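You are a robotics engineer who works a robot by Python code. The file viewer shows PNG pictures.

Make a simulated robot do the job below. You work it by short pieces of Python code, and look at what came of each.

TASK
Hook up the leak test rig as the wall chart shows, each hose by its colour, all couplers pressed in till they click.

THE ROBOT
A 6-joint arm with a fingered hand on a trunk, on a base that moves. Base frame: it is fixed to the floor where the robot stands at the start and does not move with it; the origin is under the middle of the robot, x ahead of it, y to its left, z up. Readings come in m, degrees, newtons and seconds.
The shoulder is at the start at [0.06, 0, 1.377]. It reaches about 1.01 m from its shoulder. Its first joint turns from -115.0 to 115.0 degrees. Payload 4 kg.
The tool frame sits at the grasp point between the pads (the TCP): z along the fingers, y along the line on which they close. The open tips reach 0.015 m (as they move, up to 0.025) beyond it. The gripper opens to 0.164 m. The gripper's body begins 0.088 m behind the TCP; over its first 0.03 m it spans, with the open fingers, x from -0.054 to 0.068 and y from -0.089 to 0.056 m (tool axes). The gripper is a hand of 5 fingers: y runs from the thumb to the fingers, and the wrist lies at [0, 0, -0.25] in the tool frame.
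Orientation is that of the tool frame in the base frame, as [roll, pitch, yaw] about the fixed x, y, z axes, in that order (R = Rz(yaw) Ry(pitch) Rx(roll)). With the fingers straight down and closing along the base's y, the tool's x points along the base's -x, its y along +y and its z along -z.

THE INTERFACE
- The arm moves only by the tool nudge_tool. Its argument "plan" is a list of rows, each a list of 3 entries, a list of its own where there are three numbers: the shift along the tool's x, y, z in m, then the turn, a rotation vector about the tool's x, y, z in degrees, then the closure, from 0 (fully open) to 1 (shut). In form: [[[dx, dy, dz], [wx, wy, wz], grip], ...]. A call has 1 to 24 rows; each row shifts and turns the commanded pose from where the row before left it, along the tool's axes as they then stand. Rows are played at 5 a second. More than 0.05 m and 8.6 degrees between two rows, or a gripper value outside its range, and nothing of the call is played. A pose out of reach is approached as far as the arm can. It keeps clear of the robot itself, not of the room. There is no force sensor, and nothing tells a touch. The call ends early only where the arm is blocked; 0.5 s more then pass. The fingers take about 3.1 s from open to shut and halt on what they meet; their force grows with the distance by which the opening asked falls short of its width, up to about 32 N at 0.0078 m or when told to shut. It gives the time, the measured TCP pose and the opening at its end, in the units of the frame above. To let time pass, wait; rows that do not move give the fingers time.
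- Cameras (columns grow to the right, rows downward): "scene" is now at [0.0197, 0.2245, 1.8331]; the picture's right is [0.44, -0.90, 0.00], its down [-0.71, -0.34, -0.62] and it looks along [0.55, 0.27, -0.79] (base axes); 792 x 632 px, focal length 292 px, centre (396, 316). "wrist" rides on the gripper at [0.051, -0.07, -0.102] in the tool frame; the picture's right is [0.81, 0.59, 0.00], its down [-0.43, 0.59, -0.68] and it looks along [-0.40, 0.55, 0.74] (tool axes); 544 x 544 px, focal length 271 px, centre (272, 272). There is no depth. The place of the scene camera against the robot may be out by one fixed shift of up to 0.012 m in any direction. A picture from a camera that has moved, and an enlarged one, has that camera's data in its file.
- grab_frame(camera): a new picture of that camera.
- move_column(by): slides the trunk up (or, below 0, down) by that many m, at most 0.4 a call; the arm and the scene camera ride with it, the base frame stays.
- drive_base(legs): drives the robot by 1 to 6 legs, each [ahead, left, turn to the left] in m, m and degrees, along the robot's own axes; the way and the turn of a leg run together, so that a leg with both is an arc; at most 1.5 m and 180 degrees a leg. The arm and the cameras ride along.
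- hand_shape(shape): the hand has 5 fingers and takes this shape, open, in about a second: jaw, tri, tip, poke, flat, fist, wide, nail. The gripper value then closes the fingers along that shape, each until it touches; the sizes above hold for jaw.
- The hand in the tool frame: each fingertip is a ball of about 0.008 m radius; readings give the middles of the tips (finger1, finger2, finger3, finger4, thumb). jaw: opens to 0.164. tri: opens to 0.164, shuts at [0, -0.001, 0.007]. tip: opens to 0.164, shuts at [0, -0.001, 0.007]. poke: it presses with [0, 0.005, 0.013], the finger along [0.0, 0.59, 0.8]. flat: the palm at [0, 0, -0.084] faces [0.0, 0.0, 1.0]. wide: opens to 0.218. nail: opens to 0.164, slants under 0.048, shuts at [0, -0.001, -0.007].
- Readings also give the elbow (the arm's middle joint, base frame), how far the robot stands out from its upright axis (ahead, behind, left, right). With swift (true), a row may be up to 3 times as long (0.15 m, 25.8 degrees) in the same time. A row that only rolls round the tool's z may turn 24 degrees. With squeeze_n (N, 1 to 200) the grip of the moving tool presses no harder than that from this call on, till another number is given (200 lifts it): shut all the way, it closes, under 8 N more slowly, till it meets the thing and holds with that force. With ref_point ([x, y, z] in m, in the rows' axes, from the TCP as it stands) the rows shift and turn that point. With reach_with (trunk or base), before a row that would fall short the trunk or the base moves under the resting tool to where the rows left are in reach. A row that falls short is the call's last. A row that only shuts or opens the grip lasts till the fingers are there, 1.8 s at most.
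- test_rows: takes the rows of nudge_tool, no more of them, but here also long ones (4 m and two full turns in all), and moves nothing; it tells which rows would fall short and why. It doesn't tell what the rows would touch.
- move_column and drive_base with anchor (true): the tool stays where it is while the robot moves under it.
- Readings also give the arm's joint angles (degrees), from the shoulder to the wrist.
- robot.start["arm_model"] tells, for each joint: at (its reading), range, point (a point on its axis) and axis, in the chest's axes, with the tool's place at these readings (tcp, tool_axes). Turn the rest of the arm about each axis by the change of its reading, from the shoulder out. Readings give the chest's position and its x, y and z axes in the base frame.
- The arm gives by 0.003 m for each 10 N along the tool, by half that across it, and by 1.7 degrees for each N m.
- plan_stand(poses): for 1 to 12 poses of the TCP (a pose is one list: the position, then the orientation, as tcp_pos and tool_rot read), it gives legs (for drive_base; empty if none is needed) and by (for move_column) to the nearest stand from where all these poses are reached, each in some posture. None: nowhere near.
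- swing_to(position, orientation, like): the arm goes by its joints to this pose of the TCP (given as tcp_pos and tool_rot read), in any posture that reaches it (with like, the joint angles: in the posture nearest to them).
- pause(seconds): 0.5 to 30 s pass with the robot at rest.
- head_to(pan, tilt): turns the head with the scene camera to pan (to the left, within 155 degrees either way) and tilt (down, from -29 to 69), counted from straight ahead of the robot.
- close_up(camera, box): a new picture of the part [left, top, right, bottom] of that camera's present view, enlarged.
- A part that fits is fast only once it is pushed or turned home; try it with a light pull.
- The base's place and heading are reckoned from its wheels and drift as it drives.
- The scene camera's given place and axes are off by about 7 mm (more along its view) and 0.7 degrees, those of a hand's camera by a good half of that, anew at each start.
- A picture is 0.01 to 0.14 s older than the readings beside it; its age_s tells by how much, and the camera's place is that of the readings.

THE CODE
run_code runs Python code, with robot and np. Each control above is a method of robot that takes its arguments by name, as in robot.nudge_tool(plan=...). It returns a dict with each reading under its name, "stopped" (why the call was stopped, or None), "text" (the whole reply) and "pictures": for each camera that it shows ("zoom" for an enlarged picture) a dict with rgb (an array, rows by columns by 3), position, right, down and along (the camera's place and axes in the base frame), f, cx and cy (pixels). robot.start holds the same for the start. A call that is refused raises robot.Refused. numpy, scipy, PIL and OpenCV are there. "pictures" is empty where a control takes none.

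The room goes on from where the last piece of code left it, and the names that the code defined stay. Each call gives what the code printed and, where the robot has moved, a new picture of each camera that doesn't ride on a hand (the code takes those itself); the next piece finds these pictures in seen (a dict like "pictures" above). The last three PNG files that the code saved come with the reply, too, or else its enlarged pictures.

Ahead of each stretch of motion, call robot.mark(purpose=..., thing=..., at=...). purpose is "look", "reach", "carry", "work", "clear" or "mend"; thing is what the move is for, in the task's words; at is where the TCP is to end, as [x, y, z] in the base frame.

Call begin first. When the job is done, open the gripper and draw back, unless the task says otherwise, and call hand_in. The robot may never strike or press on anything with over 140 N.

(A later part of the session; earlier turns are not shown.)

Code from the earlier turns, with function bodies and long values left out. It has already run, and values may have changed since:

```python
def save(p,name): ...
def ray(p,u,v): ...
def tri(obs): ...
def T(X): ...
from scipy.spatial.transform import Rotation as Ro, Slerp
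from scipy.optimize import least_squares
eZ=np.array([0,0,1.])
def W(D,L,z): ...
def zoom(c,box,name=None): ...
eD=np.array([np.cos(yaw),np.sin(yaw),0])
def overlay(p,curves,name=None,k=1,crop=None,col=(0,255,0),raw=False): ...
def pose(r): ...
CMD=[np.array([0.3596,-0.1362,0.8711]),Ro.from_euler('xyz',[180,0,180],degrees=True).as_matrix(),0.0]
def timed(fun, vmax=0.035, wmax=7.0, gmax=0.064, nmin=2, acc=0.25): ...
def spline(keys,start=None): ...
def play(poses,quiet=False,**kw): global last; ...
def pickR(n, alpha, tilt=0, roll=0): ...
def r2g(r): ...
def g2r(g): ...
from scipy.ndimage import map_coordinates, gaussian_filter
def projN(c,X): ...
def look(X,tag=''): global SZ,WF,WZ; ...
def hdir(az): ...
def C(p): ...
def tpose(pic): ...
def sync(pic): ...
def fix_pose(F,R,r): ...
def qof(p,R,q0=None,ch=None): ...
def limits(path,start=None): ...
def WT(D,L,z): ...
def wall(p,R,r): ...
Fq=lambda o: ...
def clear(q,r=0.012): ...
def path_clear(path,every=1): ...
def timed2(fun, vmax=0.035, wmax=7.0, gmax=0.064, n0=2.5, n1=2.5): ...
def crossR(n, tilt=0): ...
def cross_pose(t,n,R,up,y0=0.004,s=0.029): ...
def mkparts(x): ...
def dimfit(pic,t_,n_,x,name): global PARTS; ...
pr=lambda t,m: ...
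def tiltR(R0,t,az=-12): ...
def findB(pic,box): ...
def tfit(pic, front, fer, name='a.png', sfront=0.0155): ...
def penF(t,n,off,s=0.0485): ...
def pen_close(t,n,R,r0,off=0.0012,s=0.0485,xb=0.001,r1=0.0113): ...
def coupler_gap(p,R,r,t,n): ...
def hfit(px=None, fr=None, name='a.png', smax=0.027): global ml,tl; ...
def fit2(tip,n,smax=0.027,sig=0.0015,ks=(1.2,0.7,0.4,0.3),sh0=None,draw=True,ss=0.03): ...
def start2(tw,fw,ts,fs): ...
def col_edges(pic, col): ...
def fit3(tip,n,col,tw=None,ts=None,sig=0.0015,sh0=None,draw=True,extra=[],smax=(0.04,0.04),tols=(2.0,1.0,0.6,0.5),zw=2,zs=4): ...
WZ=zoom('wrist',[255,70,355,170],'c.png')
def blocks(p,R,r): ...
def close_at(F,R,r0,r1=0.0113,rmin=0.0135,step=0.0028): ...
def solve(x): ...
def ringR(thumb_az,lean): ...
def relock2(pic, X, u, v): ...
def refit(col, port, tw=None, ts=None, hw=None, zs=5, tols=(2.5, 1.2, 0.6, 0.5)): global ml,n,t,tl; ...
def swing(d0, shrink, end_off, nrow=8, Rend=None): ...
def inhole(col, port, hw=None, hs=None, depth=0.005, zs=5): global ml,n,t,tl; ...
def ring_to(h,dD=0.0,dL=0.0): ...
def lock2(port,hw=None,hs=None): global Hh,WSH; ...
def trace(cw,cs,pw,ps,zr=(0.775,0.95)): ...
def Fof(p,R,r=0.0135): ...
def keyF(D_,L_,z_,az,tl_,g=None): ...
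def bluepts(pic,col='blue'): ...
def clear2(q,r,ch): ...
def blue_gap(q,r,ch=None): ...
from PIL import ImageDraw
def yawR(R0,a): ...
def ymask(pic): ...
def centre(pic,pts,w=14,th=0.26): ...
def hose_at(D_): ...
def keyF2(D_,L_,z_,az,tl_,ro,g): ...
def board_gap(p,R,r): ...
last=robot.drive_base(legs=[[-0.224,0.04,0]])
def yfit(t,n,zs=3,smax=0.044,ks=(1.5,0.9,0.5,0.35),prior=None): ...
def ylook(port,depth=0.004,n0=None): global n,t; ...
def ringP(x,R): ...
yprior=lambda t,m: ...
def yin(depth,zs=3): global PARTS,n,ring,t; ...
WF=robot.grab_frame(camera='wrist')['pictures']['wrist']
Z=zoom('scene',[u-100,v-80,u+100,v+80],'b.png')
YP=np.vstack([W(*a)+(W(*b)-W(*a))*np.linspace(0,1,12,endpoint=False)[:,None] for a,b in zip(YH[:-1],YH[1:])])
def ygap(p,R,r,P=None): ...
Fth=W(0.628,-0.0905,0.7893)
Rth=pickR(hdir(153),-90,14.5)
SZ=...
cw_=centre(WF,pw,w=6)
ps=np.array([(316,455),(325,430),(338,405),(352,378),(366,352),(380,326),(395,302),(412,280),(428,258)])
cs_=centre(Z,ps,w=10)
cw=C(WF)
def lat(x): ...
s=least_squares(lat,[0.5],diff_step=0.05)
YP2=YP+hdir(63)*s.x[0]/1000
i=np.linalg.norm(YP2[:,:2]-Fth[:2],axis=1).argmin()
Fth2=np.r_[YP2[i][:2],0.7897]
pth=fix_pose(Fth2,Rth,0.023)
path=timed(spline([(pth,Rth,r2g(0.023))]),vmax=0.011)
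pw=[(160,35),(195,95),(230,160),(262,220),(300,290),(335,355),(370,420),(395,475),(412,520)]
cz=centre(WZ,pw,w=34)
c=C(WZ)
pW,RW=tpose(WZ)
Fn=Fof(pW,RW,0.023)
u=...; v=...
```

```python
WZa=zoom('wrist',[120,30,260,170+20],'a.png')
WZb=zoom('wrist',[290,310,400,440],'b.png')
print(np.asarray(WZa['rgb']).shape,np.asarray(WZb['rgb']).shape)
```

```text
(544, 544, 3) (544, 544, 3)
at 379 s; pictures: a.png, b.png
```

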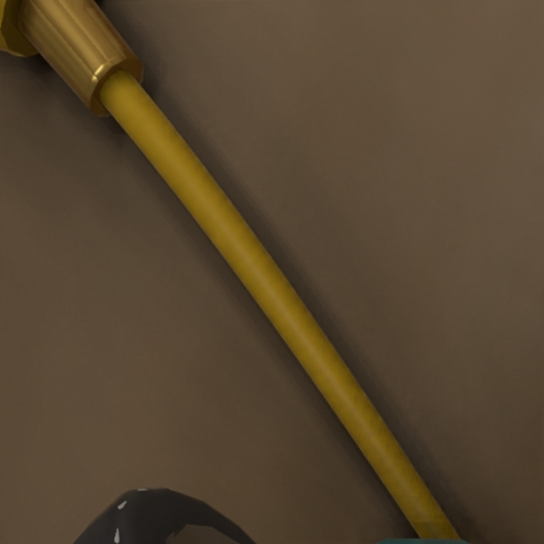

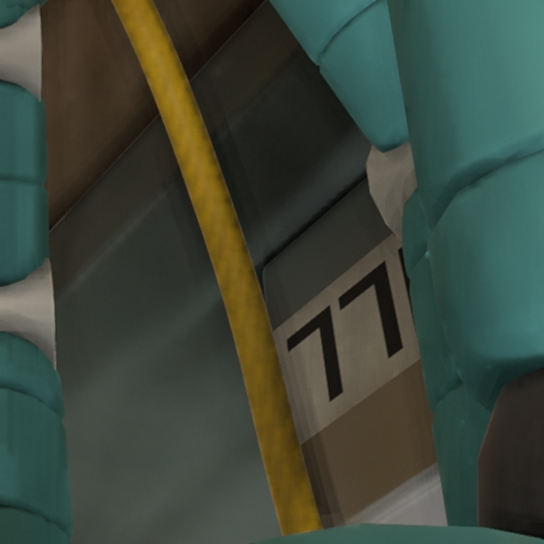

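```python
from scipy.interpolate import CubicSpline
def hedges(pic,pts,w,step=14):
    v=ymask(pic);pts=np.array(pts,float);d=np.r_[0,np.cumsum(np.linalg.norm(np.diff(pts,axis=0),axis=1))];cs=CubicSpline(d,pts,bc_type='natural');out=[]
    for s in np.arange(0,d[-1],step):
        P=cs(s);e=cs(s,1);e/=np.linalg.norm(e);nn=np.array([-e[1],e[0]]);o=np.arange(-w,w+.01,0.1)
        prof=np.mean([map_coordinates(v,[(P+e*k+np.outer(o,nn)-.5)[:,1],(P+e*k+np.outer(o,nn)-.5)[:,0]],order=1) for k in (-2,-1,0,1,2)],0)
        g=np.gradient(gaussian_filter(prof,5));h=len(o)//2;a=g[:h].argmax();b=h+g[h:].argmin()
        out+= [P+nn*o[a],P+nn*o[b]]
    return np.array(out)
Ea=hedges(WZa,[(130,108),(190,185),(255,275),(320,360),(375,440),(425,515)],34)
Eb=hedges(WZ,cz[:,:2],32)
Ec=hedges(WZb,[(145,25),(180,115),(215,215),(250,320),(275,410),(295,510)],32)
Zs=zoom('scene',[u-1,v-1,u+1,v+1]) if False else None
Ed=hedges(Z,np.vstack([cs_[:,:2],[(447,235),(468,207)]]),10,step=7)
views=[(C(WZa),Ea,0),(C(WZ),Eb,0),(C(WZb),Ec,0),(C(Z),Ed,1)]
RAYS=[(c['position'],np.array([ray(c,*e)/np.linalg.norm(ray(c,*e)) for e in E]),k) for c,E,k in views]
O=W(0.529,-0.0395,0);ea=hdir(-27);eb=hdir(63)
sk=np.array([-0.005,0.03,0.06,0.09,0.115,0.14,0.165,0.19,0.205])
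s0=(YP[::-1]-O)@ea;m=np.r_[True,np.diff(np.maximum.accumulate(s0))>0]
y0=np.interp(sk,s0[m],((YP[::-1]-O)@eb)[m]);z0=np.interp(sk,s0[m],YP[::-1][m,2])
ss=np.linspace(-0.005,0.205,300)
def curve(x): return O+np.outer(ss,ea)+np.outer(CubicSpline(sk,y0+x[:9]/1000)(ss),eb)+np.outer(CubicSpline(sk,z0+x[9:18]/1000)(ss),eZ)
def res(x):
    P=curve(x);out=[]
    for o,Rr,k in RAYS:
        o=o+(eb*x[18]/1000 if k==0 else 0)
        V=P-o;d=np.linalg.norm(np.cross(V[None],Rr[:,None]),axis=2);i=np.clip(d.argmin(1),1,len(P)-2);e=P[i+1]-P[i-1];nn=np.cross(e,Rr);nn/=np.linalg.norm(nn,axis=1)[:,None]
        out.append((np.abs((V[i]*nn).sum(1))-0.00233-x[19+k]/1000)/(0.00005 if k==0 else 0.00012))
    z=CubicSpline(sk,z0+x[9:18]/1000)(ss)
    return np.r_[np.concatenate(out),x[:18]/20,x[18]/2,x[19:]/0.1,(z[:200].min()-0.7822)/0.0002,(z[7]-0.787)/0.001]
s=least_squares(res,np.zeros(21),loss='soft_l1');print(np.round(s.x,2),np.sqrt(np.mean(s.fun**2)))
P=curve(s.x);Pw=P-eb*s.x[18]/1000
for X in Pw[::14]: print(T(X),'tool',np.round(RW.T@(X-Fn)*1000,1))
```

```text
[ 7.000e-01 -5.300e-01 -1.730e+00 -9.500e-01 -1.300e+00 -8.400e-01
 -4.200e-01 -2.900e-01  1.176e+01  6.500e-01 -2.600e-01 -5.500e-01
 -4.940e+00 -8.620e+00 -8.870e+00 -4.740e+00  5.120e+00  7.697e+01
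 -2.520e+00 -5.000e-02  7.000e-01] 3.3762911076477615
[ 0.5261 -0.0342  0.7873] tool [   0.6 -112.1   32.8]
[ 0.5351 -0.0382  0.7862] tool [   1.  -102.3   31.4]
[ 0.5439 -0.0426  0.7852] tool [  1.1 -92.6  29.9]
[ 0.5526 -0.0471  0.7844] tool [  1.  -82.8  28.2]
[ 0.5612 -0.0519  0.7837] tool [  0.6 -73.1  26.4]
[ 0.5698 -0.0567  0.7831] tool [  0.2 -63.5  24.5]
[ 0.5783 -0.0616  0.7827] tool [ -0.3 -53.8  22.5]
[ 0.5869 -0.0665  0.7823] tool [ -0.9 -44.2  20.4]
[ 0.5954 -0.0713  0.7822] tool [ -1.3 -34.7  18.1]
[ 0.604  -0.0762  0.7826] tool [ -1.8 -25.3  15.2]
[ 0.6126 -0.081   0.7838] tool [ -2.2 -16.   11.6]
[ 0.6213 -0.0857  0.7859] tool [-2.5 -7.   7.1]
[ 0.63   -0.0902  0.7888] tool [-2.6  1.7  1.9]
[ 0.6388 -0.0945  0.7925] tool [-2.5 10.4 -4.1]
[ 0.6477 -0.0988  0.7973] tool [ -2.3  18.7 -11.2]
[ 0.6564 -0.1033  0.8039] tool [ -2.4  26.6 -20.1]
[ 0.665  -0.1082  0.8122] tool [ -2.9  34.  -30.6]
[ 0.6732 -0.1137  0.8205] tool [ -4.1  41.4 -41.1]
[ 0.6812 -0.1197  0.828 ] tool [ -5.9  49.1 -50.8]
[ 0.6893 -0.1255  0.8427] tool [ -7.4  54.9 -67.5]
[ 0.6982 -0.1296  0.8777] tool [  -7.    55.7 -103.8]
[ 0.7087 -0.1307  0.9462] tool [  -3.3   48.1 -172.6]
at 379 s; pictures: none, as the robot has not moved
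```

```python
i0=0
for (o,Rr,k) in RAYS:
    print(np.round(s.fun[i0:i0+len(Rr)],1));i0+=len(Rr)
print(np.round(s.fun[i0:],1))
for pic,E,nm in ((WZb,Ec,'b.png'),(Z,Ed,'c.png'),(WZ,Eb,'a.png')):
    im=overlay(pic,[Pw if pic is not Z else P],None,1,None,col=(255,0,255));dr=ImageDraw.Draw(im)
    for e in E: dr.ellipse([e[0]-1,e[1]-1,e[0]+1,e[1]+1],fill=(0,255,0))
    im.save(nm)
```

```text
[ 7.4  7.1  5.6  6.9 -0.4  5.2  0.  -1.2 -0.1  5.4 -0.  -1.2 -0.3 -1.1
  0.4 -0.3  0.4  4.6  0.6 -0.8  0.4 -0.4  0.4 -0.   0.2 -0.6  0.4 -0.1
 -0.2  0.1  0.3 -0.7  0.  -0.2 -0.2  0.2 -0.   0.3 -0.6  0.6 -0.2 -0.
 -0.8  0.3 -0.8  0.3 -0.6  0.1 -0.7  0.2 -0.4 -0.7 -1.1  0.  -0.7 -0.8
 -0.6 -1.2 -0.2 -1.  -1.  -1.1 -0.3 -1.  -0.6 -1.  -0.6 -1.1 -0.9 -1.7
 -0.8 -1.3]
[-0.5 -1.3 -0.1  7.7 -0.   7.8 -0.3  7.4  0.2 -1.6  0.3  7.6  0.  -2.2
  1.4 -2.1  0.5 -2.7  1.4 -2.9  0.5  6.5  0.5  6.7  0.2  7.6  0.2  7.1
  0.3  7.1  0.6 26.5  0.7  3.8  0.5 -1.3  0.5  0.4  0.3  0.3  0.5 -1.7
 -0.   7.5 -0.9 27.1 -1.  -2.7 -1.3 -2.6 -0.7 -2.1 -1.3 -1.5 -1.1 -1.3
 -1.2 -1.  -0.7 -1.2 -0.8 -1.1 -0.6 -1.  -0.5 -0.8 -0.8 -0.8  0.1 -0.7
 -0.2 -0.9 -1.3 -1.5 -1.2 -1.6  8.2  8.2  0.2  8.3]
[-0.7 -1.2 -0.6 -0.9 -0.7 -0.7 -1.  -1.  -1.7 -2.1  8.1 -2.4  0.3  9.
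 -0.5  7.7 -0.2  6.5 -0.9  6.9 -0.5  7.2  7.8  6.6  0.6  5.5  0.5  4.9
  0.9  4.   1.6  3.2  2.3  2.4  3.4  1.6  4.2 -0.1  3.4 -0.5  4.1 -3.7
  3.5 -0.6  3.8  0.6  2.8  0.2  2.4  0.9  2.1  0.1  1.   0.3  0.6  1.6
 -0.5  0.2 -0.8  1.4 -1.5  0.7 -1.9  2.4 -1.6  1.  -1.3 -0.  -0.4 -1.4
  0.9 -2.1  2.6 -3.6]
[-3.3  1.8 -1.4  0.7  0.1 -1.   0.2 -0.9  0.5 -0.9 -0.4 -1.8  0.3 -1.3
 -0.6 -0.1 -1.4 -0.7 -0.3 -0.1 -1.  -1.3 -0.1 -0.4  0.2 -1.  -1.5 -0.3
 -1.3 -0.4 -1.6  0.6 -1.6  0.6 -1.  -0.6 -0.   0.1  1.  -1.9  2.2 -1.9
  4.1 -1.   7.2  0.8  5.2  3.9  2.   4.6  0.2  1.7 -0.1  2.   1.8  1.3
  3.8  2.1  3.3  2.8 -0.5  2.3 -3.9  0.7 -0.2  2.1  2.4  1.4  1.5  1.
 -1.5 -1.6  2.9 -4.6  3.2 -4.6  2.4 -3.1 -0.8 -2.2 -2.3  1.6 -4.4  5. ]
[ 0.  -0.  -0.1 -0.  -0.1 -0.  -0.  -0.   0.6  0.  -0.  -0.  -0.2 -0.4
 -0.4 -0.2  0.3  3.8 -1.3 -0.5  7.   0.  -0.3]
at 379 s; pictures: b.png, c.png, a.png
```

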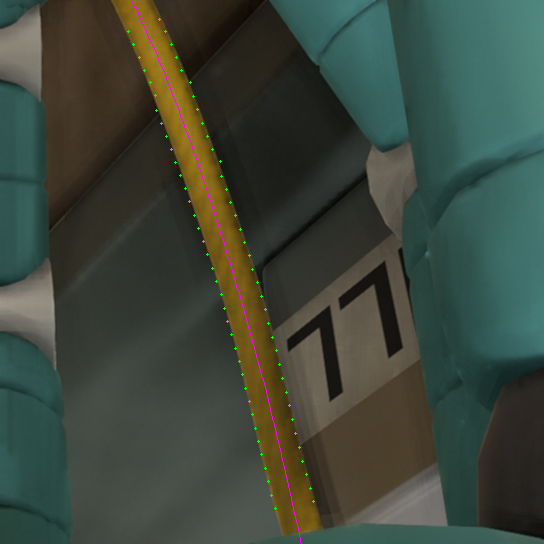

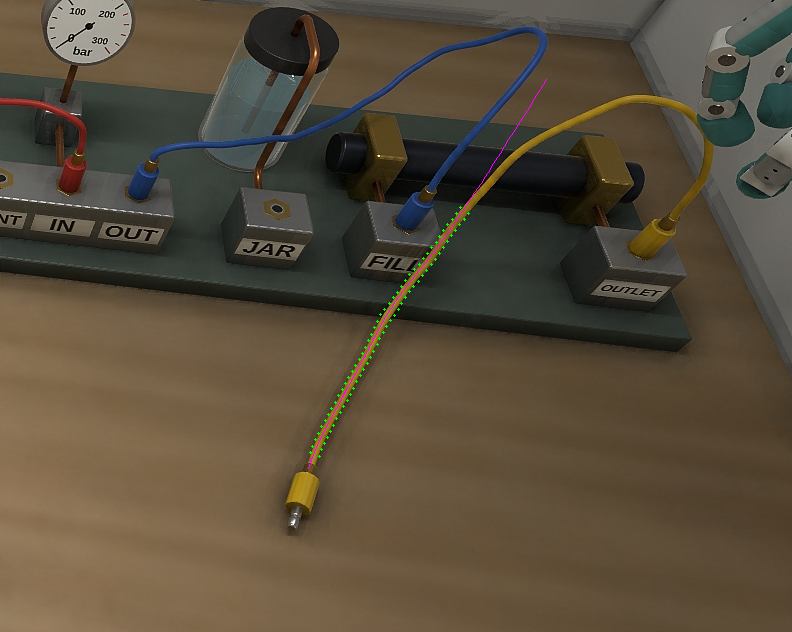

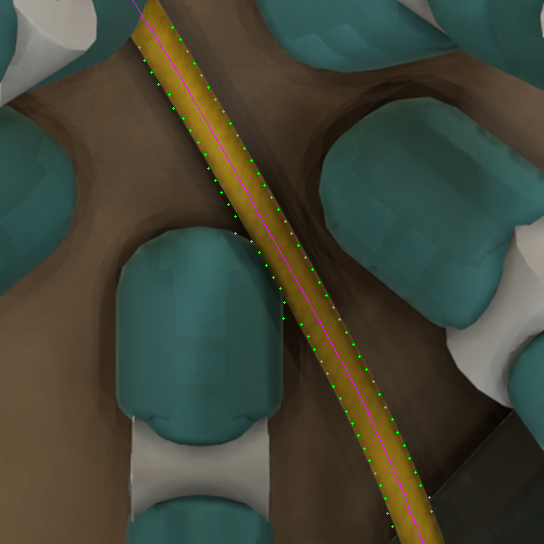

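```python
PH=Pw[:262]
res_=[]
for Dq in (0.638,0.641,0.644,0.647,0.650):
    X=PH[np.abs(PH@eD-Dq).argmin()];best=[]
    for az in (153,158,163,168,173):
        for tl in (2,6,10,14):
            for ro in (-8,-4,0,4,8):
                R=pickR(hdir(az),-90,tl,ro);F=np.r_[X[:2],0.7893+0.0115*np.sin(np.radians(abs(ro)))]
                m=1e9
                for r in (0.0195,0.0142):
                    p=fix_pose(F,R,r);b=blocks(p,R,r);m=min(m,b['FILLb'],b['JARb'],board_gap(p,R,r))
                best.append((m,az,tl,ro,round((X[2]-F[2])*1000,1),ygap(p,R,0.0142,PH)[0]))
    best.sort(reverse=True);print(Dq,T(X));print('  ',[tuple(map(float,b)) for b in best[:4]]);print('  ',[tuple(map(float,b)) for b in best if b[1]<=163 and b[2]>=6][:5])
```

```text
0.638 [ 0.6382 -0.0942  0.7922]
   [(11.0, 173.0, 2.0, -8.0, 1.3, -3.5), (9.8, 173.0, 2.0, -4.0, 2.1, -3.4), (8.7, 173.0, 2.0, 0.0, 2.9, -3.1), (8.7, 168.0, 2.0, -4.0, 2.1, -3.2)]
   [(5.2, 163.0, 6.0, 0.0, 2.9, -2.8), (4.9, 163.0, 6.0, 4.0, 2.1, -2.9), (4.1, 163.0, 6.0, 8.0, 1.3, -3.0), (3.5, 158.0, 6.0, 8.0, 1.3, -3.0), (3.4, 158.0, 6.0, 4.0, 2.1, -2.8)]
0.641 [ 0.6407 -0.0954  0.7934]
   [(8.7, 173.0, 2.0, -8.0, 2.5, -3.5), (7.7, 173.0, 2.0, -4.0, 3.3, -3.2), (6.7, 168.0, 2.0, -4.0, 3.3, -3.0), (6.5, 173.0, 2.0, 0.0, 4.1, -3.3)]
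   [(2.8, 163.0, 6.0, 0.0, 4.1, -2.7), (2.7, 163.0, 6.0, 4.0, 3.3, -2.5), (2.3, 163.0, 6.0, 8.0, 2.5, -2.7), (1.5, 163.0, 10.0, 4.0, 3.3, -2.5), (1.3, 158.0, 6.0, 8.0, 2.5, -2.6)]
0.644 [ 0.6439 -0.097   0.795 ]
   [(5.4, 173.0, 2.0, -8.0, 4.1, -3.2), (5.3, 173.0, 2.0, -4.0, 4.9, -3.0), (3.9, 173.0, 2.0, 0.0, 5.7, -3.5), (3.9, 168.0, 2.0, -4.0, 4.9, -2.5)]
   [(0.2, 163.0, 6.0, 4.0, 4.9, -3.0), (0.1, 163.0, 6.0, 0.0, 5.7, -3.5), (-0.3, 163.0, 6.0, 8.0, 4.1, -2.4), (-1.1, 163.0, 10.0, 4.0, 4.9, -1.8), (-1.1, 158.0, 6.0, 8.0, 4.1, -3.2)]
0.647 [ 0.647  -0.0985  0.7969]
   [(3.2, 173.0, 2.0, -4.0, 6.8, -3.3), (2.2, 173.0, 2.0, -8.0, 6.0, -2.8), (1.5, 173.0, 2.0, 0.0, 7.6, -3.6), (1.1, 173.0, 2.0, 4.0, 6.8, -3.6)]
   [(-1.8, 163.0, 6.0, 4.0, 6.8, -3.8), (-2.2, 163.0, 6.0, 0.0, 7.6, -4.3), (-2.3, 163.0, 6.0, 8.0, 6.0, -3.3), (-2.7, 158.0, 6.0, 4.0, 6.8, -4.9), (-2.8, 158.0, 6.0, 8.0, 6.0, -4.2)]
0.65 [ 0.6502 -0.1     0.7989]
   [(1.4, 173.0, 2.0, -4.0, 8.8, -3.6), (-0.3, 173.0, 2.0, 0.0, 9.6, -3.7), (-0.7, 173.0, 2.0, 4.0, 8.8, -3.6), (-0.8, 173.0, 2.0, -8.0, 8.0, -3.3)]
   [(-2.8, 163.0, 6.0, 4.0, 8.8, -4.6), (-3.4, 163.0, 6.0, 8.0, 8.0, -4.1), (-3.6, 158.0, 6.0, 8.0, 8.0, -5.2), (-3.8, 163.0, 6.0, 0.0, 9.6, -5.0), (-4.1, 163.0, 10.0, 4.0, 8.8, -3.5)]
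at 379 s; pictures: none, as the robot has not moved
```

```python
sync(WZ)
X=PH[np.abs(PH@eD-0.6432).argmin()];F3=np.r_[X[:2],0.7895];R3=pickR(hdir(165),-90,5.5,0)
for r in (0.0205,0.0158,0.0142):
    p=fix_pose(F3,R3,r);print(r,blocks(p,R3,r),board_gap(p,R3,r),wall(p,R3,r)[1],ygap(p,R3,r,PH))
sl=Slerp([0,1],Ro.from_matrix(np.array([CMD[1],R3])));F0=Fof(CMD[0],CMD[1],0.023)
def fun(s):
    R=sl(min(1,s*1.15)).as_matrix();r=0.023+(0.0205-0.023)*min(1,s*3);F=F0+(F3-F0)*np.array([s**1.2,s**1.2,s**2]);return (fix_pose(F,R,r),R,r2g(0.0205))
path=timed(fun,vmax=0.006,wmax=4)
for p,R,g in path: print(blocks(p,R,g2r(g))['FILLb'],board_gap(p,R,g2r(g)),wall(p,R,g2r(g))[1],ygap(p,R,g2r(g),PH))
if limits(path):
    play(path)
    look(F3+eZ*0.003)
    pW,RW=tpose(WZ);print('F now',T(Fof(pW,RW,0.0205)))
    overlay(WZ,[PH],None,2,None,col=(255,0,255)).save('a.png')
```

```text
sync shift mm [1.2 1.8 1.3] cam-vs-reading [-0.8  0.3 -0.6] [-0.01 -0.04  0.22]
0.0205 {'man': 100.6, 'JARb': 22.4, 'FILLb': 6.0, 'OUTLb': 106.1, 'AIRb': 292.9} 2.5 1.2 (np.float64(0.9), 1)
0.0158 {'man': 101.4, 'JARb': 24.0, 'FILLb': 3.3, 'OUTLb': 106.5, 'AIRb': 292.6} 2.0 1.1 (np.float64(-1.5), 4)
0.0142 {'man': 101.8, 'JARb': 24.5, 'FILLb': 2.4, 'OUTLb': 106.6, 'AIRb': 292.4} 1.8 1.1 (np.float64(-2.8), 4)
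7.9 9.4 3.2 (np.float64(-0.0), 2)
7.9 8.8 2.9 (np.float64(-0.1), 2)
7.7 7.8 2.5 (np.float64(0.1), 2)
8.1 6.3 2.2 (np.float64(0.8), 2)
8.3 4.9 1.7 (np.float64(1.1), 1)
7.0 3.3 1.4 (np.float64(0.9), 1)
6.0 2.5 1.2 (np.float64(0.9), 1)
rows 7 0.004 3.66
t 380.8 tcp [ 0.6272 -0.0936  0.8011] err mm [-0.5 -0.3  3. ] deg [-0.   -0.   -0.04] gap 0.0243 q [1.2, 43.7, 0.0, 82.8, -0.2, 58.9, -2.3] chest [-0.0292, 0.097, 1.0307]
 tips r [20.3 19.9 20.2 20.2 20.5] z [7.9 5.9 7.1 6.7 7.1] az [ -19.   53.  126. -162.  -89.]
F now [ 0.6437 -0.0958  0.791 ]
at 381 s; pictures: scene, b.png, c.png, a.png
```

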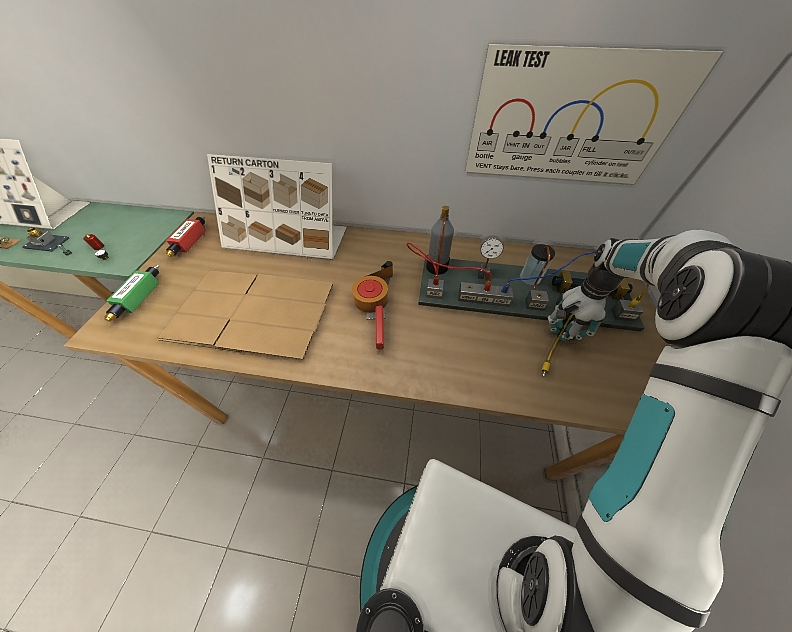

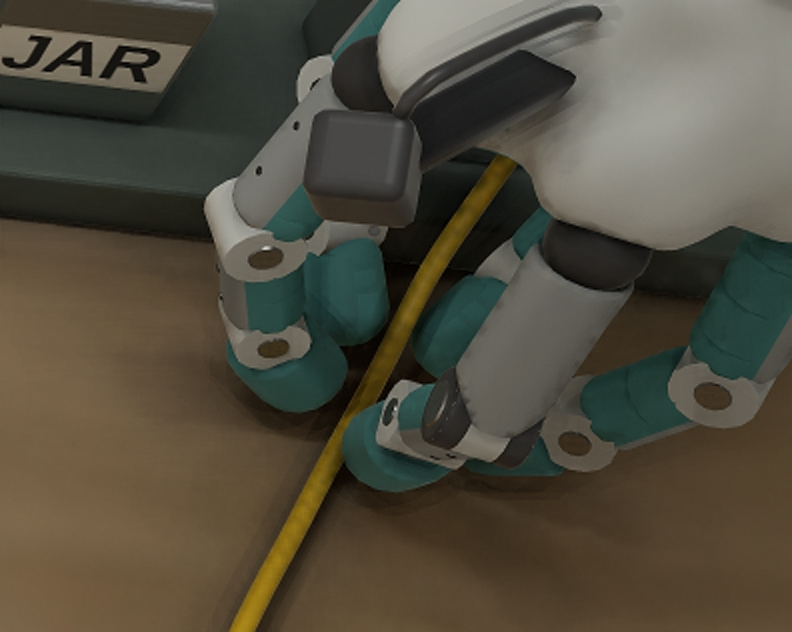

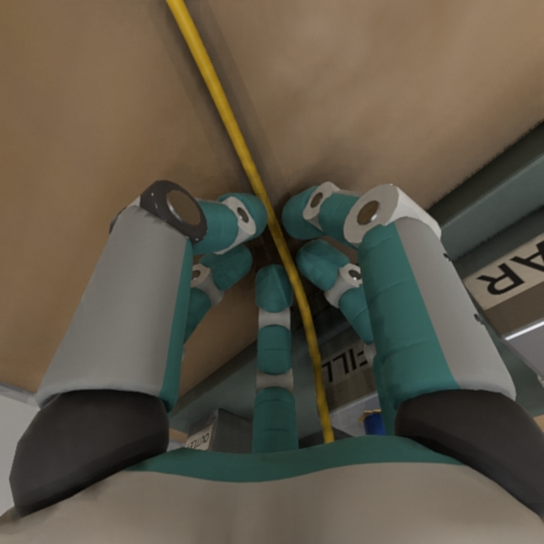

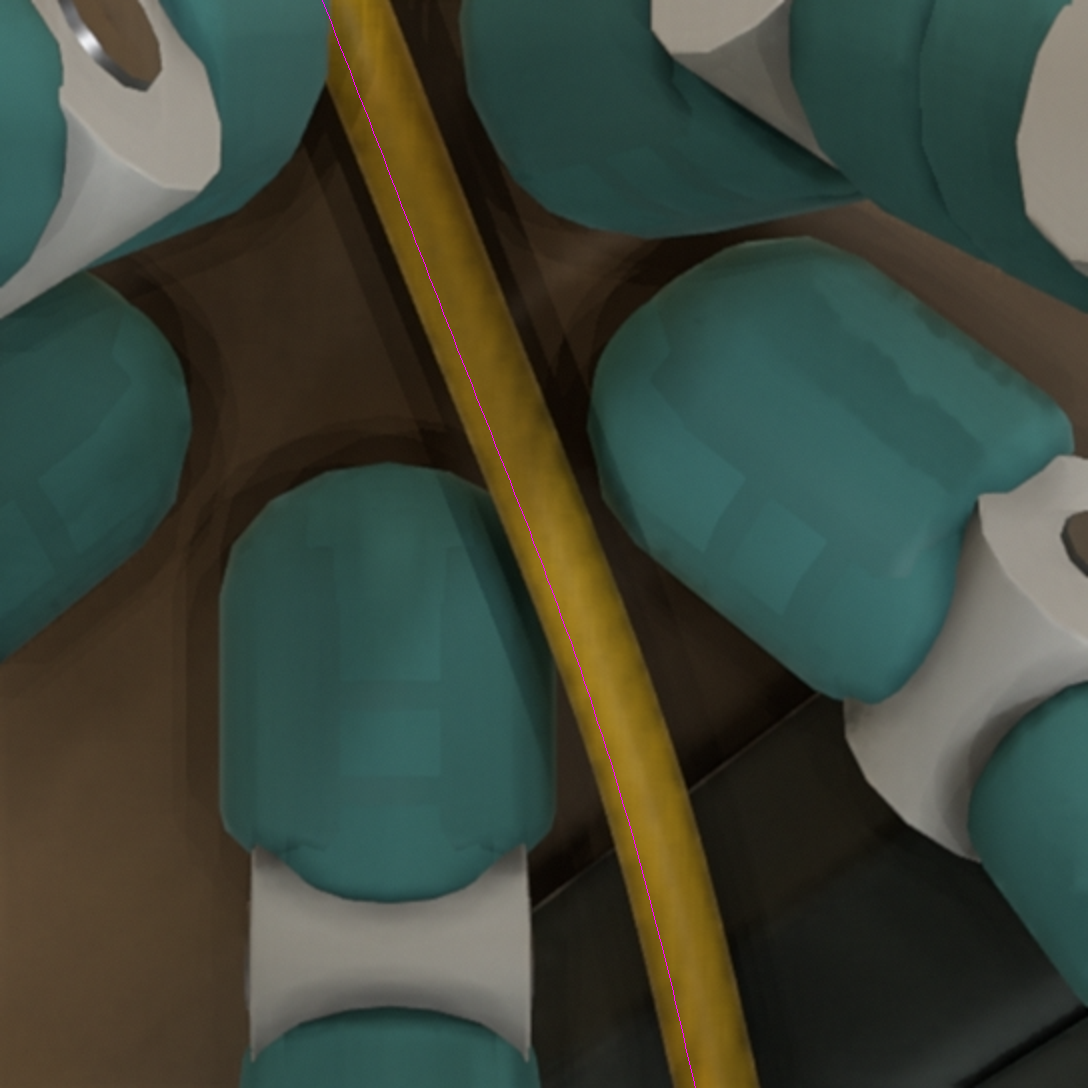

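```python
F4=F3+W(0,0,-0.0018)
path=[(fix_pose(F4,R3,0.020),R3,r2g(0.0205)),(fix_pose(F4,R3,0.0185),R3,r2g(0.018)),(fix_pose(F4,R3,0.0165),R3,r2g(0.0156)),(fix_pose(F4,R3,0.0156),R3,r2g(0.0156))]
if limits(path):
    play(path,squeeze_n=7)
    look(F3+eZ*0.003)
    pW,RW=tpose(WZ);print('F now',T(Fof(pW,RW,0.0156)))
    overlay(WZ,[PH],None,2,None,col=(255,0,255)).save('a.png')
```

```text
rows 4 0.002 0.0
t 382.1 tcp [ 0.631  -0.0936  0.7967] err mm [-1.1  0.9  0.9] deg [-0.   -0.   -0.04] gap 0.0203 q [1.1, 44.7, 0.0, 81.6, -0.2, 59.1, -2.2] chest [-0.0292, 0.097, 1.0307]
 tips r [12.6 11.6 11.1 11.6 14.3] z [3.6 2.6 2.3 2.6 3.5] az [ -18.   49.  127. -155.  -91.]
F now [ 0.644  -0.0958  0.788 ]
at 382 s; pictures: scene, b.png, c.png, a.png
```

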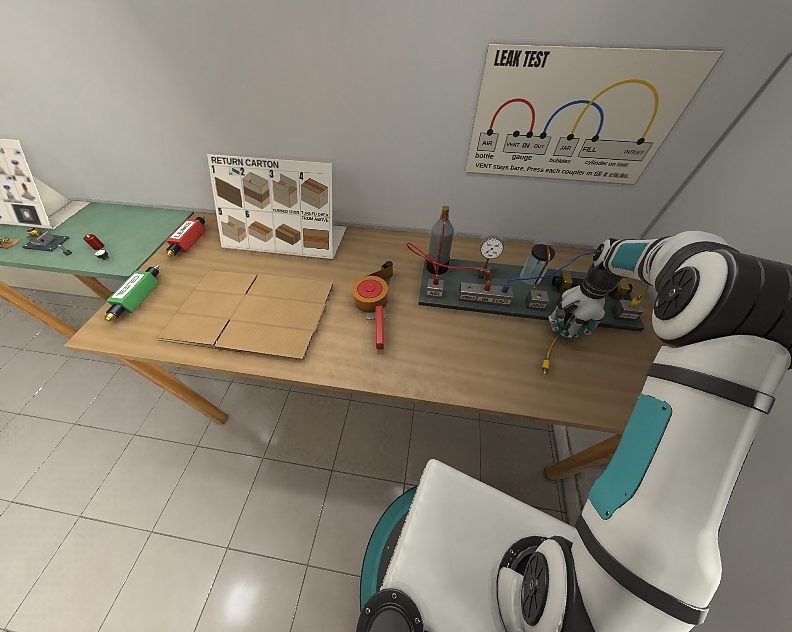

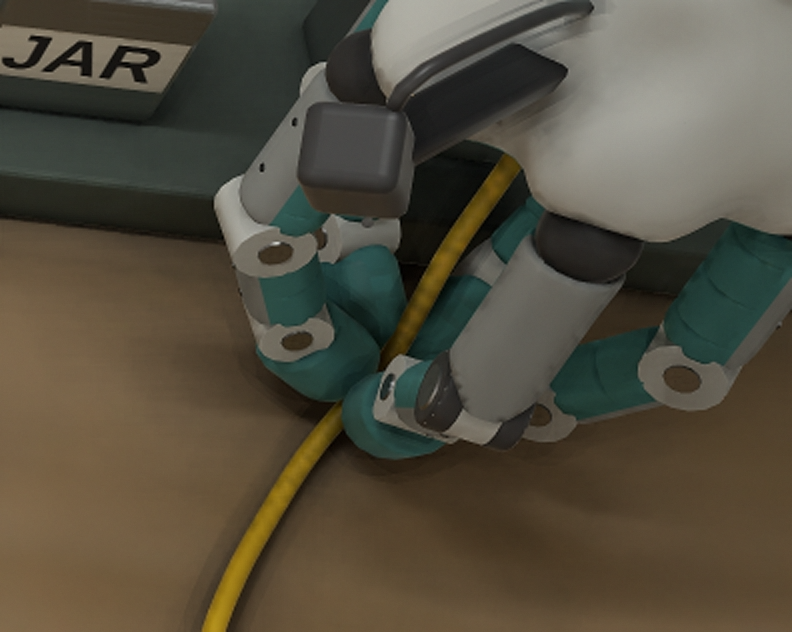

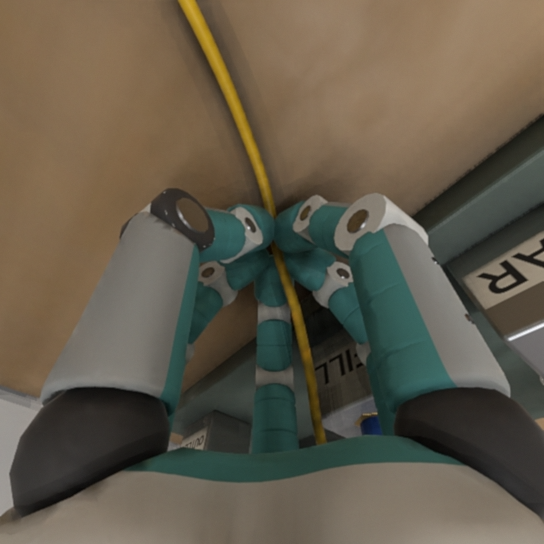

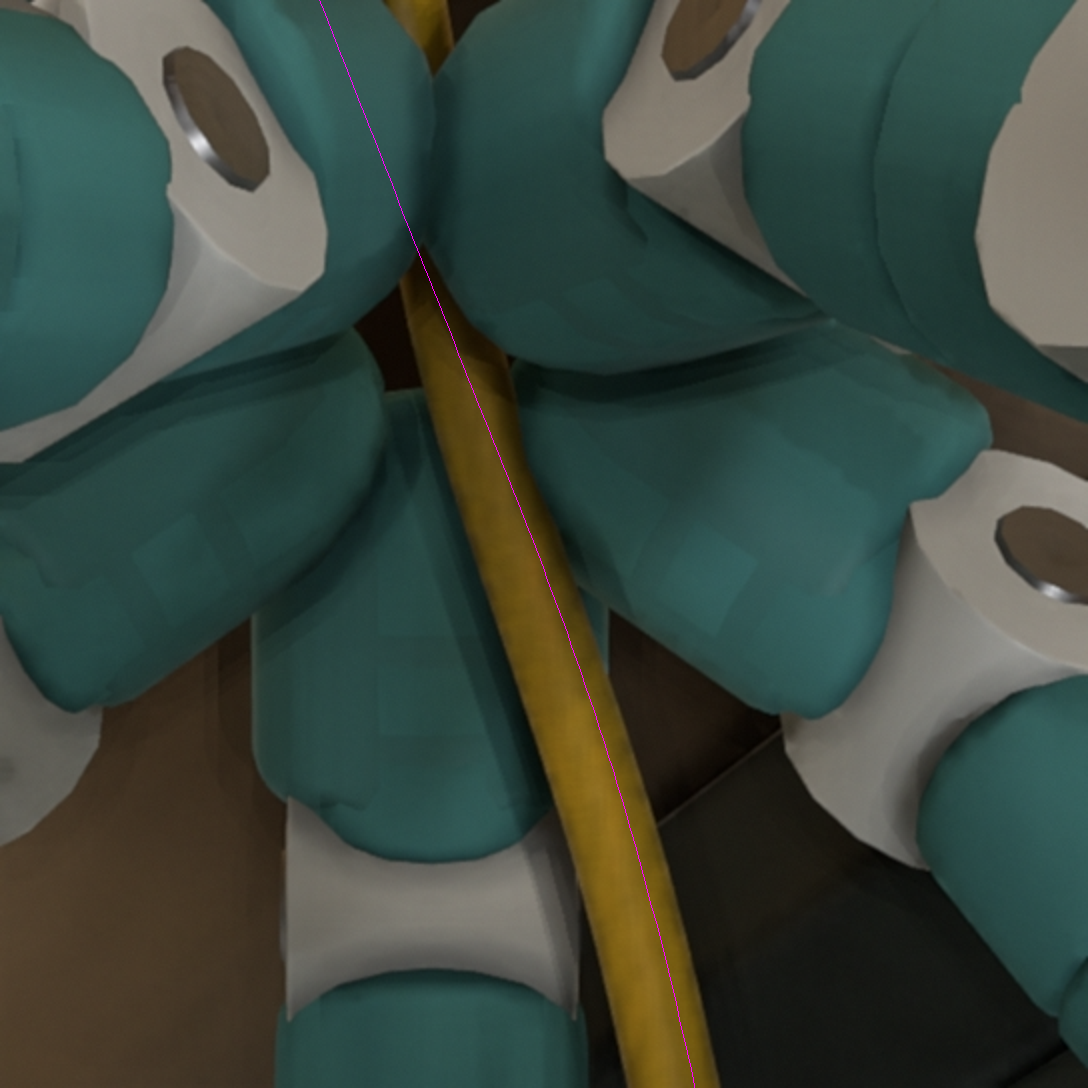

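```python
F5=F4+W(0,0,0.002)
path=[(fix_pose(F5,R3,0.0168),R3,r2g(0.0156)),(fix_pose(F5,R3,0.0175),R3,r2g(0.0184)),(fix_pose(F5,R3,0.0175),R3,r2g(0.0184))]
if limits(path):
    play(path)
    look(F3+eZ*0.003)
    pW,RW=tpose(WZ);print('F now',T(Fof(pW,RW,0.0184)))
    overlay(WZ,[PH],None,2,None,col=(255,0,255)).save('a.png')
```

```text
rows 3 0.002 0.0
t 383.2 tcp [ 0.6303 -0.0933  0.8002] err mm [-0.1  0.8  2.2] deg [-0.   -0.   -0.04] gap 0.0203 q [1.1, 44.2, 0.0, 82.0, -0.2, 59.2, -2.2] chest [-0.0292, 0.097, 1.0307]
 tips r [19.2 18.1 18.4 17.7 19.2] z [7.2 6.  6.7 5.5 7.1] az [ -18.   53.  127. -162.  -89.]
F now [ 0.6443 -0.0962  0.7909]
at 383 s; pictures: scene, b.png, c.png, a.png
```

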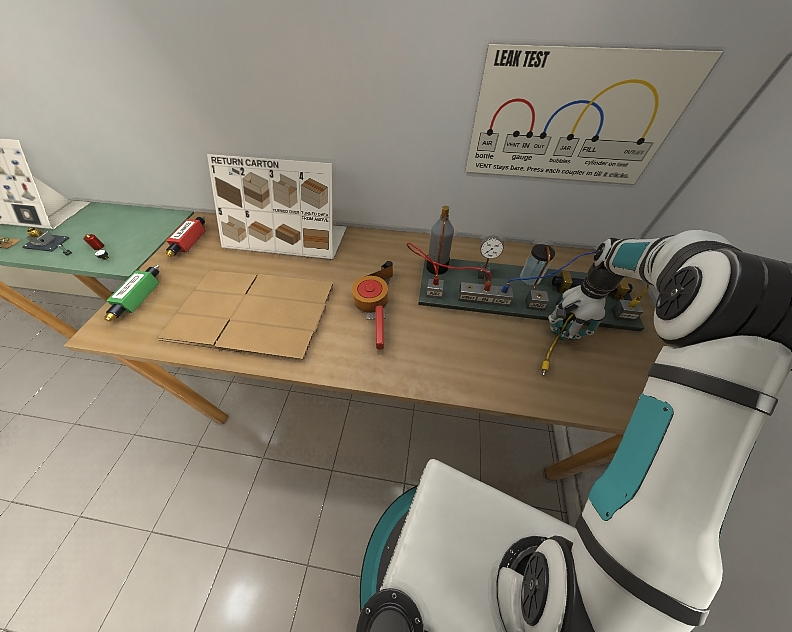

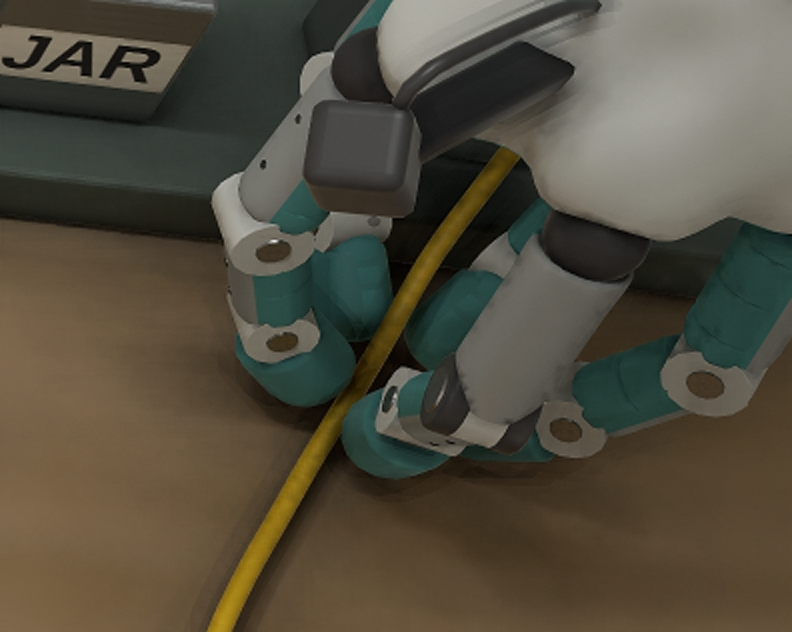

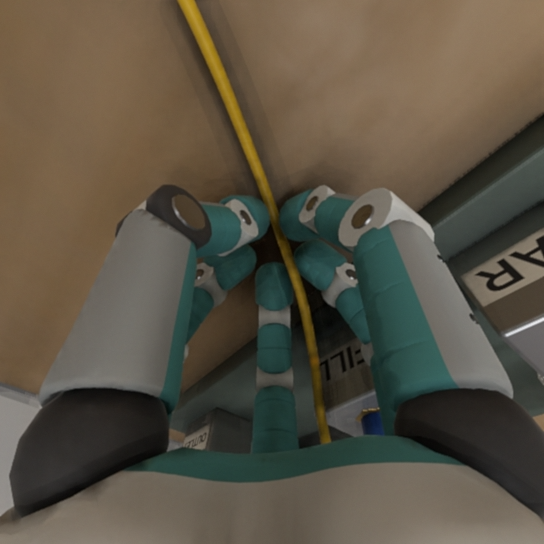

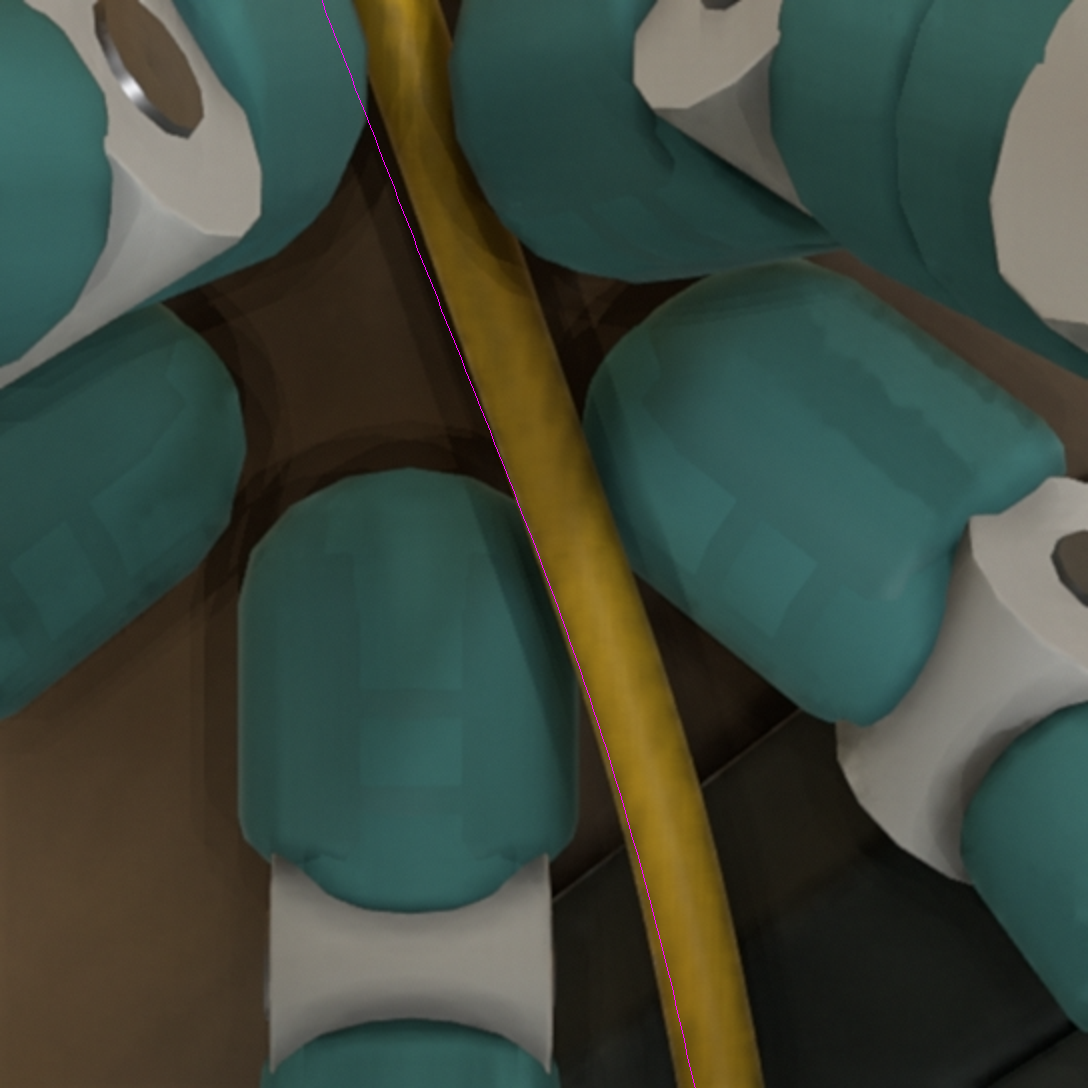

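```python
p=fix_pose(F5+W(0,0,-0.0006),R3,0.0158)
path=[(p,R3,r2g(0.0184)),(p,R3,r2g(0.0154))]
if limits(path):
    play(path)
    look(F3+eZ*0.003)
    pW,RW=tpose(WZ);print('F now',T(Fof(pW,RW,0.0154)))
    overlay(WZ,[PH],None,2,None,col=(255,0,255)).save('a.png')
```

```text
rows 2 0.002 0.0
t 384.1 tcp [ 0.6313 -0.0949  0.7977] err mm [-0.6 -0.5  0.5] deg [-0.   -0.   -0.04] gap 0.0169 q [1.1, 44.5, 0.0, 81.7, -0.2, 59.2, -2.2] chest [-0.0292, 0.097, 1.0307]
 tips r [13.7 11.  10.6 11.2 12.8] z [5.2 3.7 3.9 3.3 4.6] az [ -16.   59.  130. -157.  -90.]
F now [ 0.6432 -0.0965  0.7889]
at 384 s; pictures: scene, b.png, c.png, a.png
```

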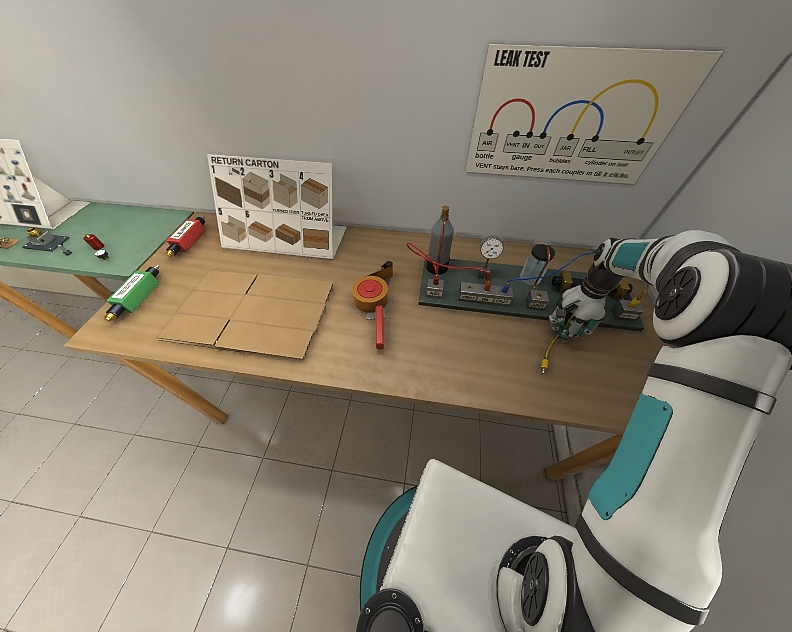

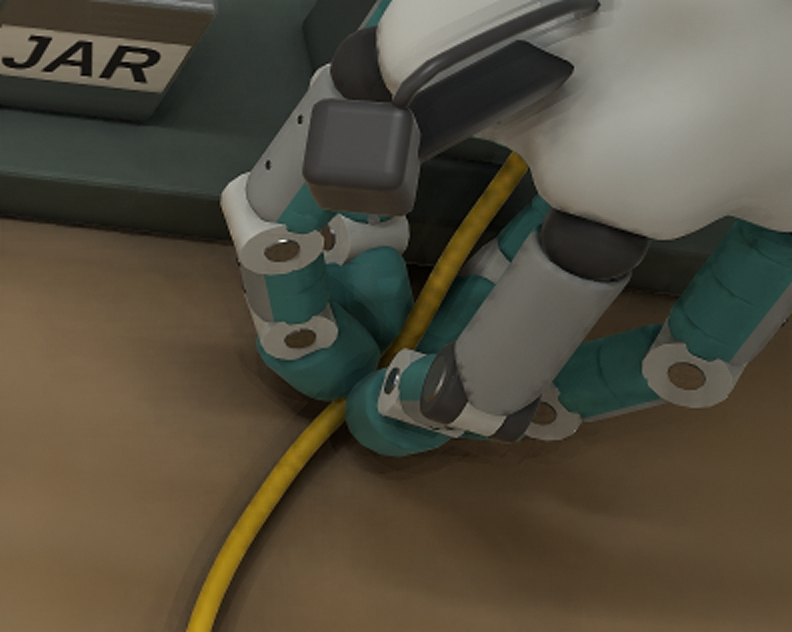

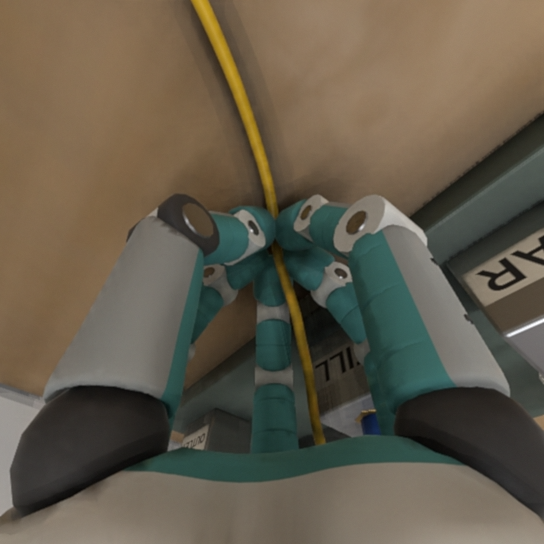

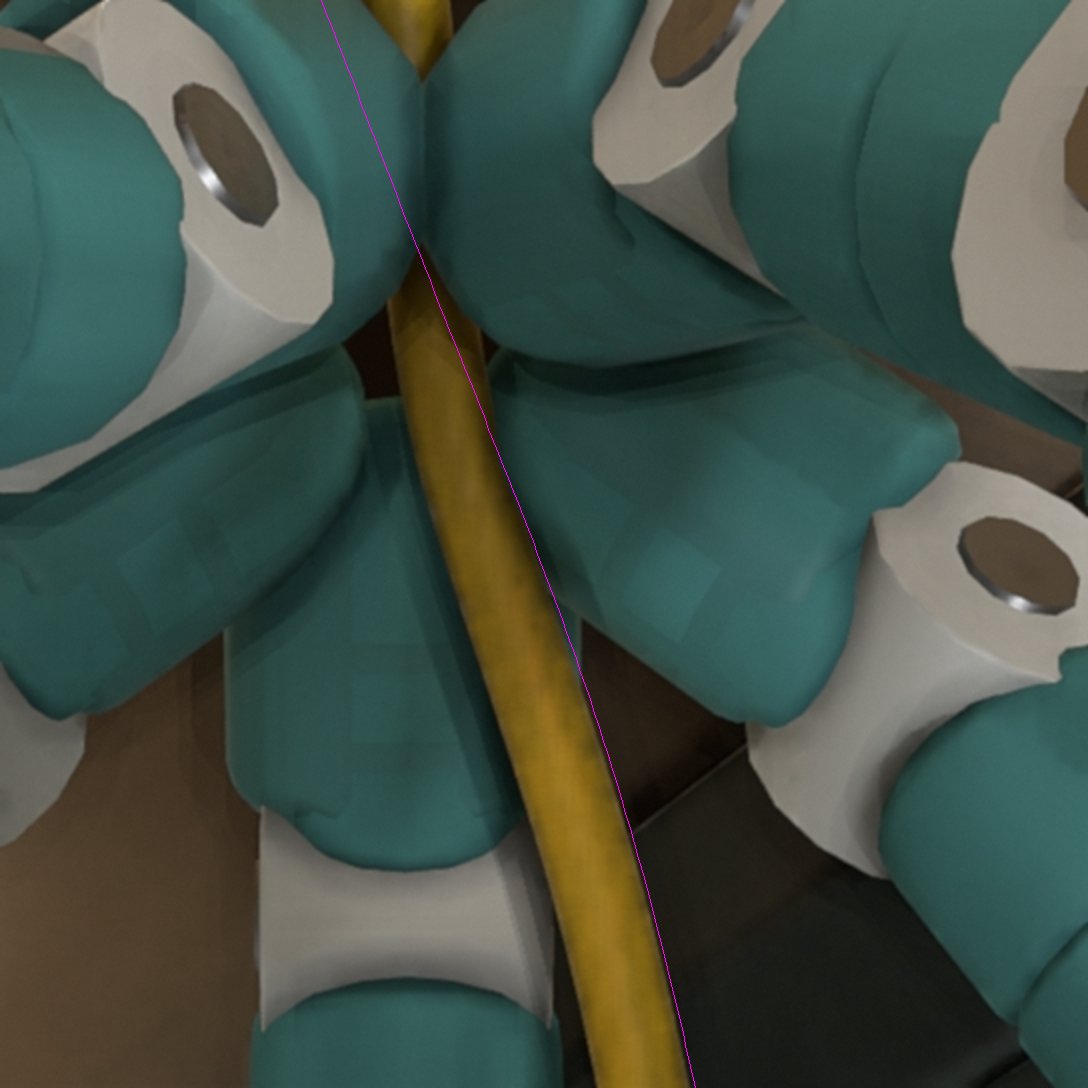

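```python
gp=r2g(0.0113)
ka=keyF(0.637,-0.0935,0.7945,162,13,gp);kb=keyF(0.622,-0.086,0.800,157,24,gp)
path=timed(spline([ka,kb],start=(CMD[0],CMD[1],gp)),vmax=0.008,wmax=5)
qq=np.array(last['joint angles'])
for p,R,g in path:
    qq=qof(p,R,qq);print(np.round(qq),blocks(p,R,0.013)['FILLb'],board_gap(p,R,0.013),wall(p,R,0.013)[1],blue_gap(qq,0.013))
for k in [keyF(0.58,-0.062,0.799,155,30,gp),keyF(0.545,-0.043,0.799,153,36,gp)]:
    qq=qof(k[0],k[1],qq);print(np.round(qq))
```

```text
[ 1. 45.  0. 80. -0. 61. -2.] 3.1 3.9 1.6 19
[ 1. 47.  0. 78. -0. 64. -1.] 2.1 5.2 3.5 15
[ 1. 49.  0. 74.  0. 70.  1.] 1.6 7.9 6.2 11
[ 1. 51.  0. 70.  1. 76.  2.] 1.6 10.1 8.4 8
[ 1. 53.  0. 66.  2. 81.  3.] 2.7 13.1 10.4 6
out of reach 7.53652839509566 [ 1. 53.  0. 68.  2. 81.  4.]
[ 1. 53.  0. 68.  2. 81.  4.] 2.9 14.5 11.5 11
out of reach 9.829735187359827 [ 2. 53.  0. 68.  2. 81.  5.]
[ 2. 53.  0. 68.  2. 81.  5.] 3.1 15.0 11.9 12
out of reach 14.505077690038302 [ 1. 49.  0. 77.  4. 81.  6.]
[ 1. 49.  0. 77.  4. 81.  6.]
out of reach 22.394327861828216 [ 1. 46.  0. 83.  6. 81.  7.]
[ 1. 46.  0. 83.  6. 81.  7.]
at 384 s; pictures: none, as the robot has not moved
```

```python
ka=keyF(0.636,-0.093,0.7945,162,10,gp);kb=keyF(0.622,-0.086,0.799,158,17.5,gp)
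path=timed(spline([ka,kb],start=(CMD[0],CMD[1],gp)),vmax=0.008,wmax=5)
qq=np.array(last['joint angles'])
for p,R,g in path:
    qq=qof(p,R,qq);print(np.round(qq),blocks(p,R,0.013)['FILLb'],board_gap(p,R,0.013),wall(p,R,0.013)[1],blue_gap(qq,0.013))
if limits(path):
    robot.mark(purpose='reach',thing='yellow hose, free coupler (slide along the hose)',at=[float(x) for x in keyF(0.55,-0.045,0.80,155,22,gp)[0]])
    play(path)
    look(Fof(*CMD[:2]))
```

```text
[ 1. 45.  0. 81. -0. 60. -2.] 3.5 4.5 2.0 19
[ 1. 46.  0. 79.  0. 64. -0.] 3.7 7.4 4.6 19
[ 1. 47.  0. 76.  0. 68.  2.] 5.2 11.6 7.6 18
[ 1. 49.  0. 74.  1. 72.  3.] 7.8 15.3 9.7 18
[ 1. 49.  0. 73.  1. 75.  4.] 9.9 17.5 10.6 19
[ 1. 50.  0. 73.  1. 75.  4.] 10.7 18.0 10.8 19
rows 6 0.007 4.05
t 385.9 tcp [ 0.6142 -0.0836  0.8111] err mm [0.2 0.  2.1] deg [-0.2   0.15 -0.2 ] gap 0.0158 q [1.4, 49.1, 0.0, 73.0, 1.6, 75.0, 3.6] chest [-0.0291, 0.097, 1.0307]
 tips r [13.7 11.6 10.6 11.2 12.7] z [5.2 3.1 3.9 3.3 5.8] az [ -16.   52.  130. -157.  -93.]
at 386 s; pictures: scene, a.png, b.png, c.png
```

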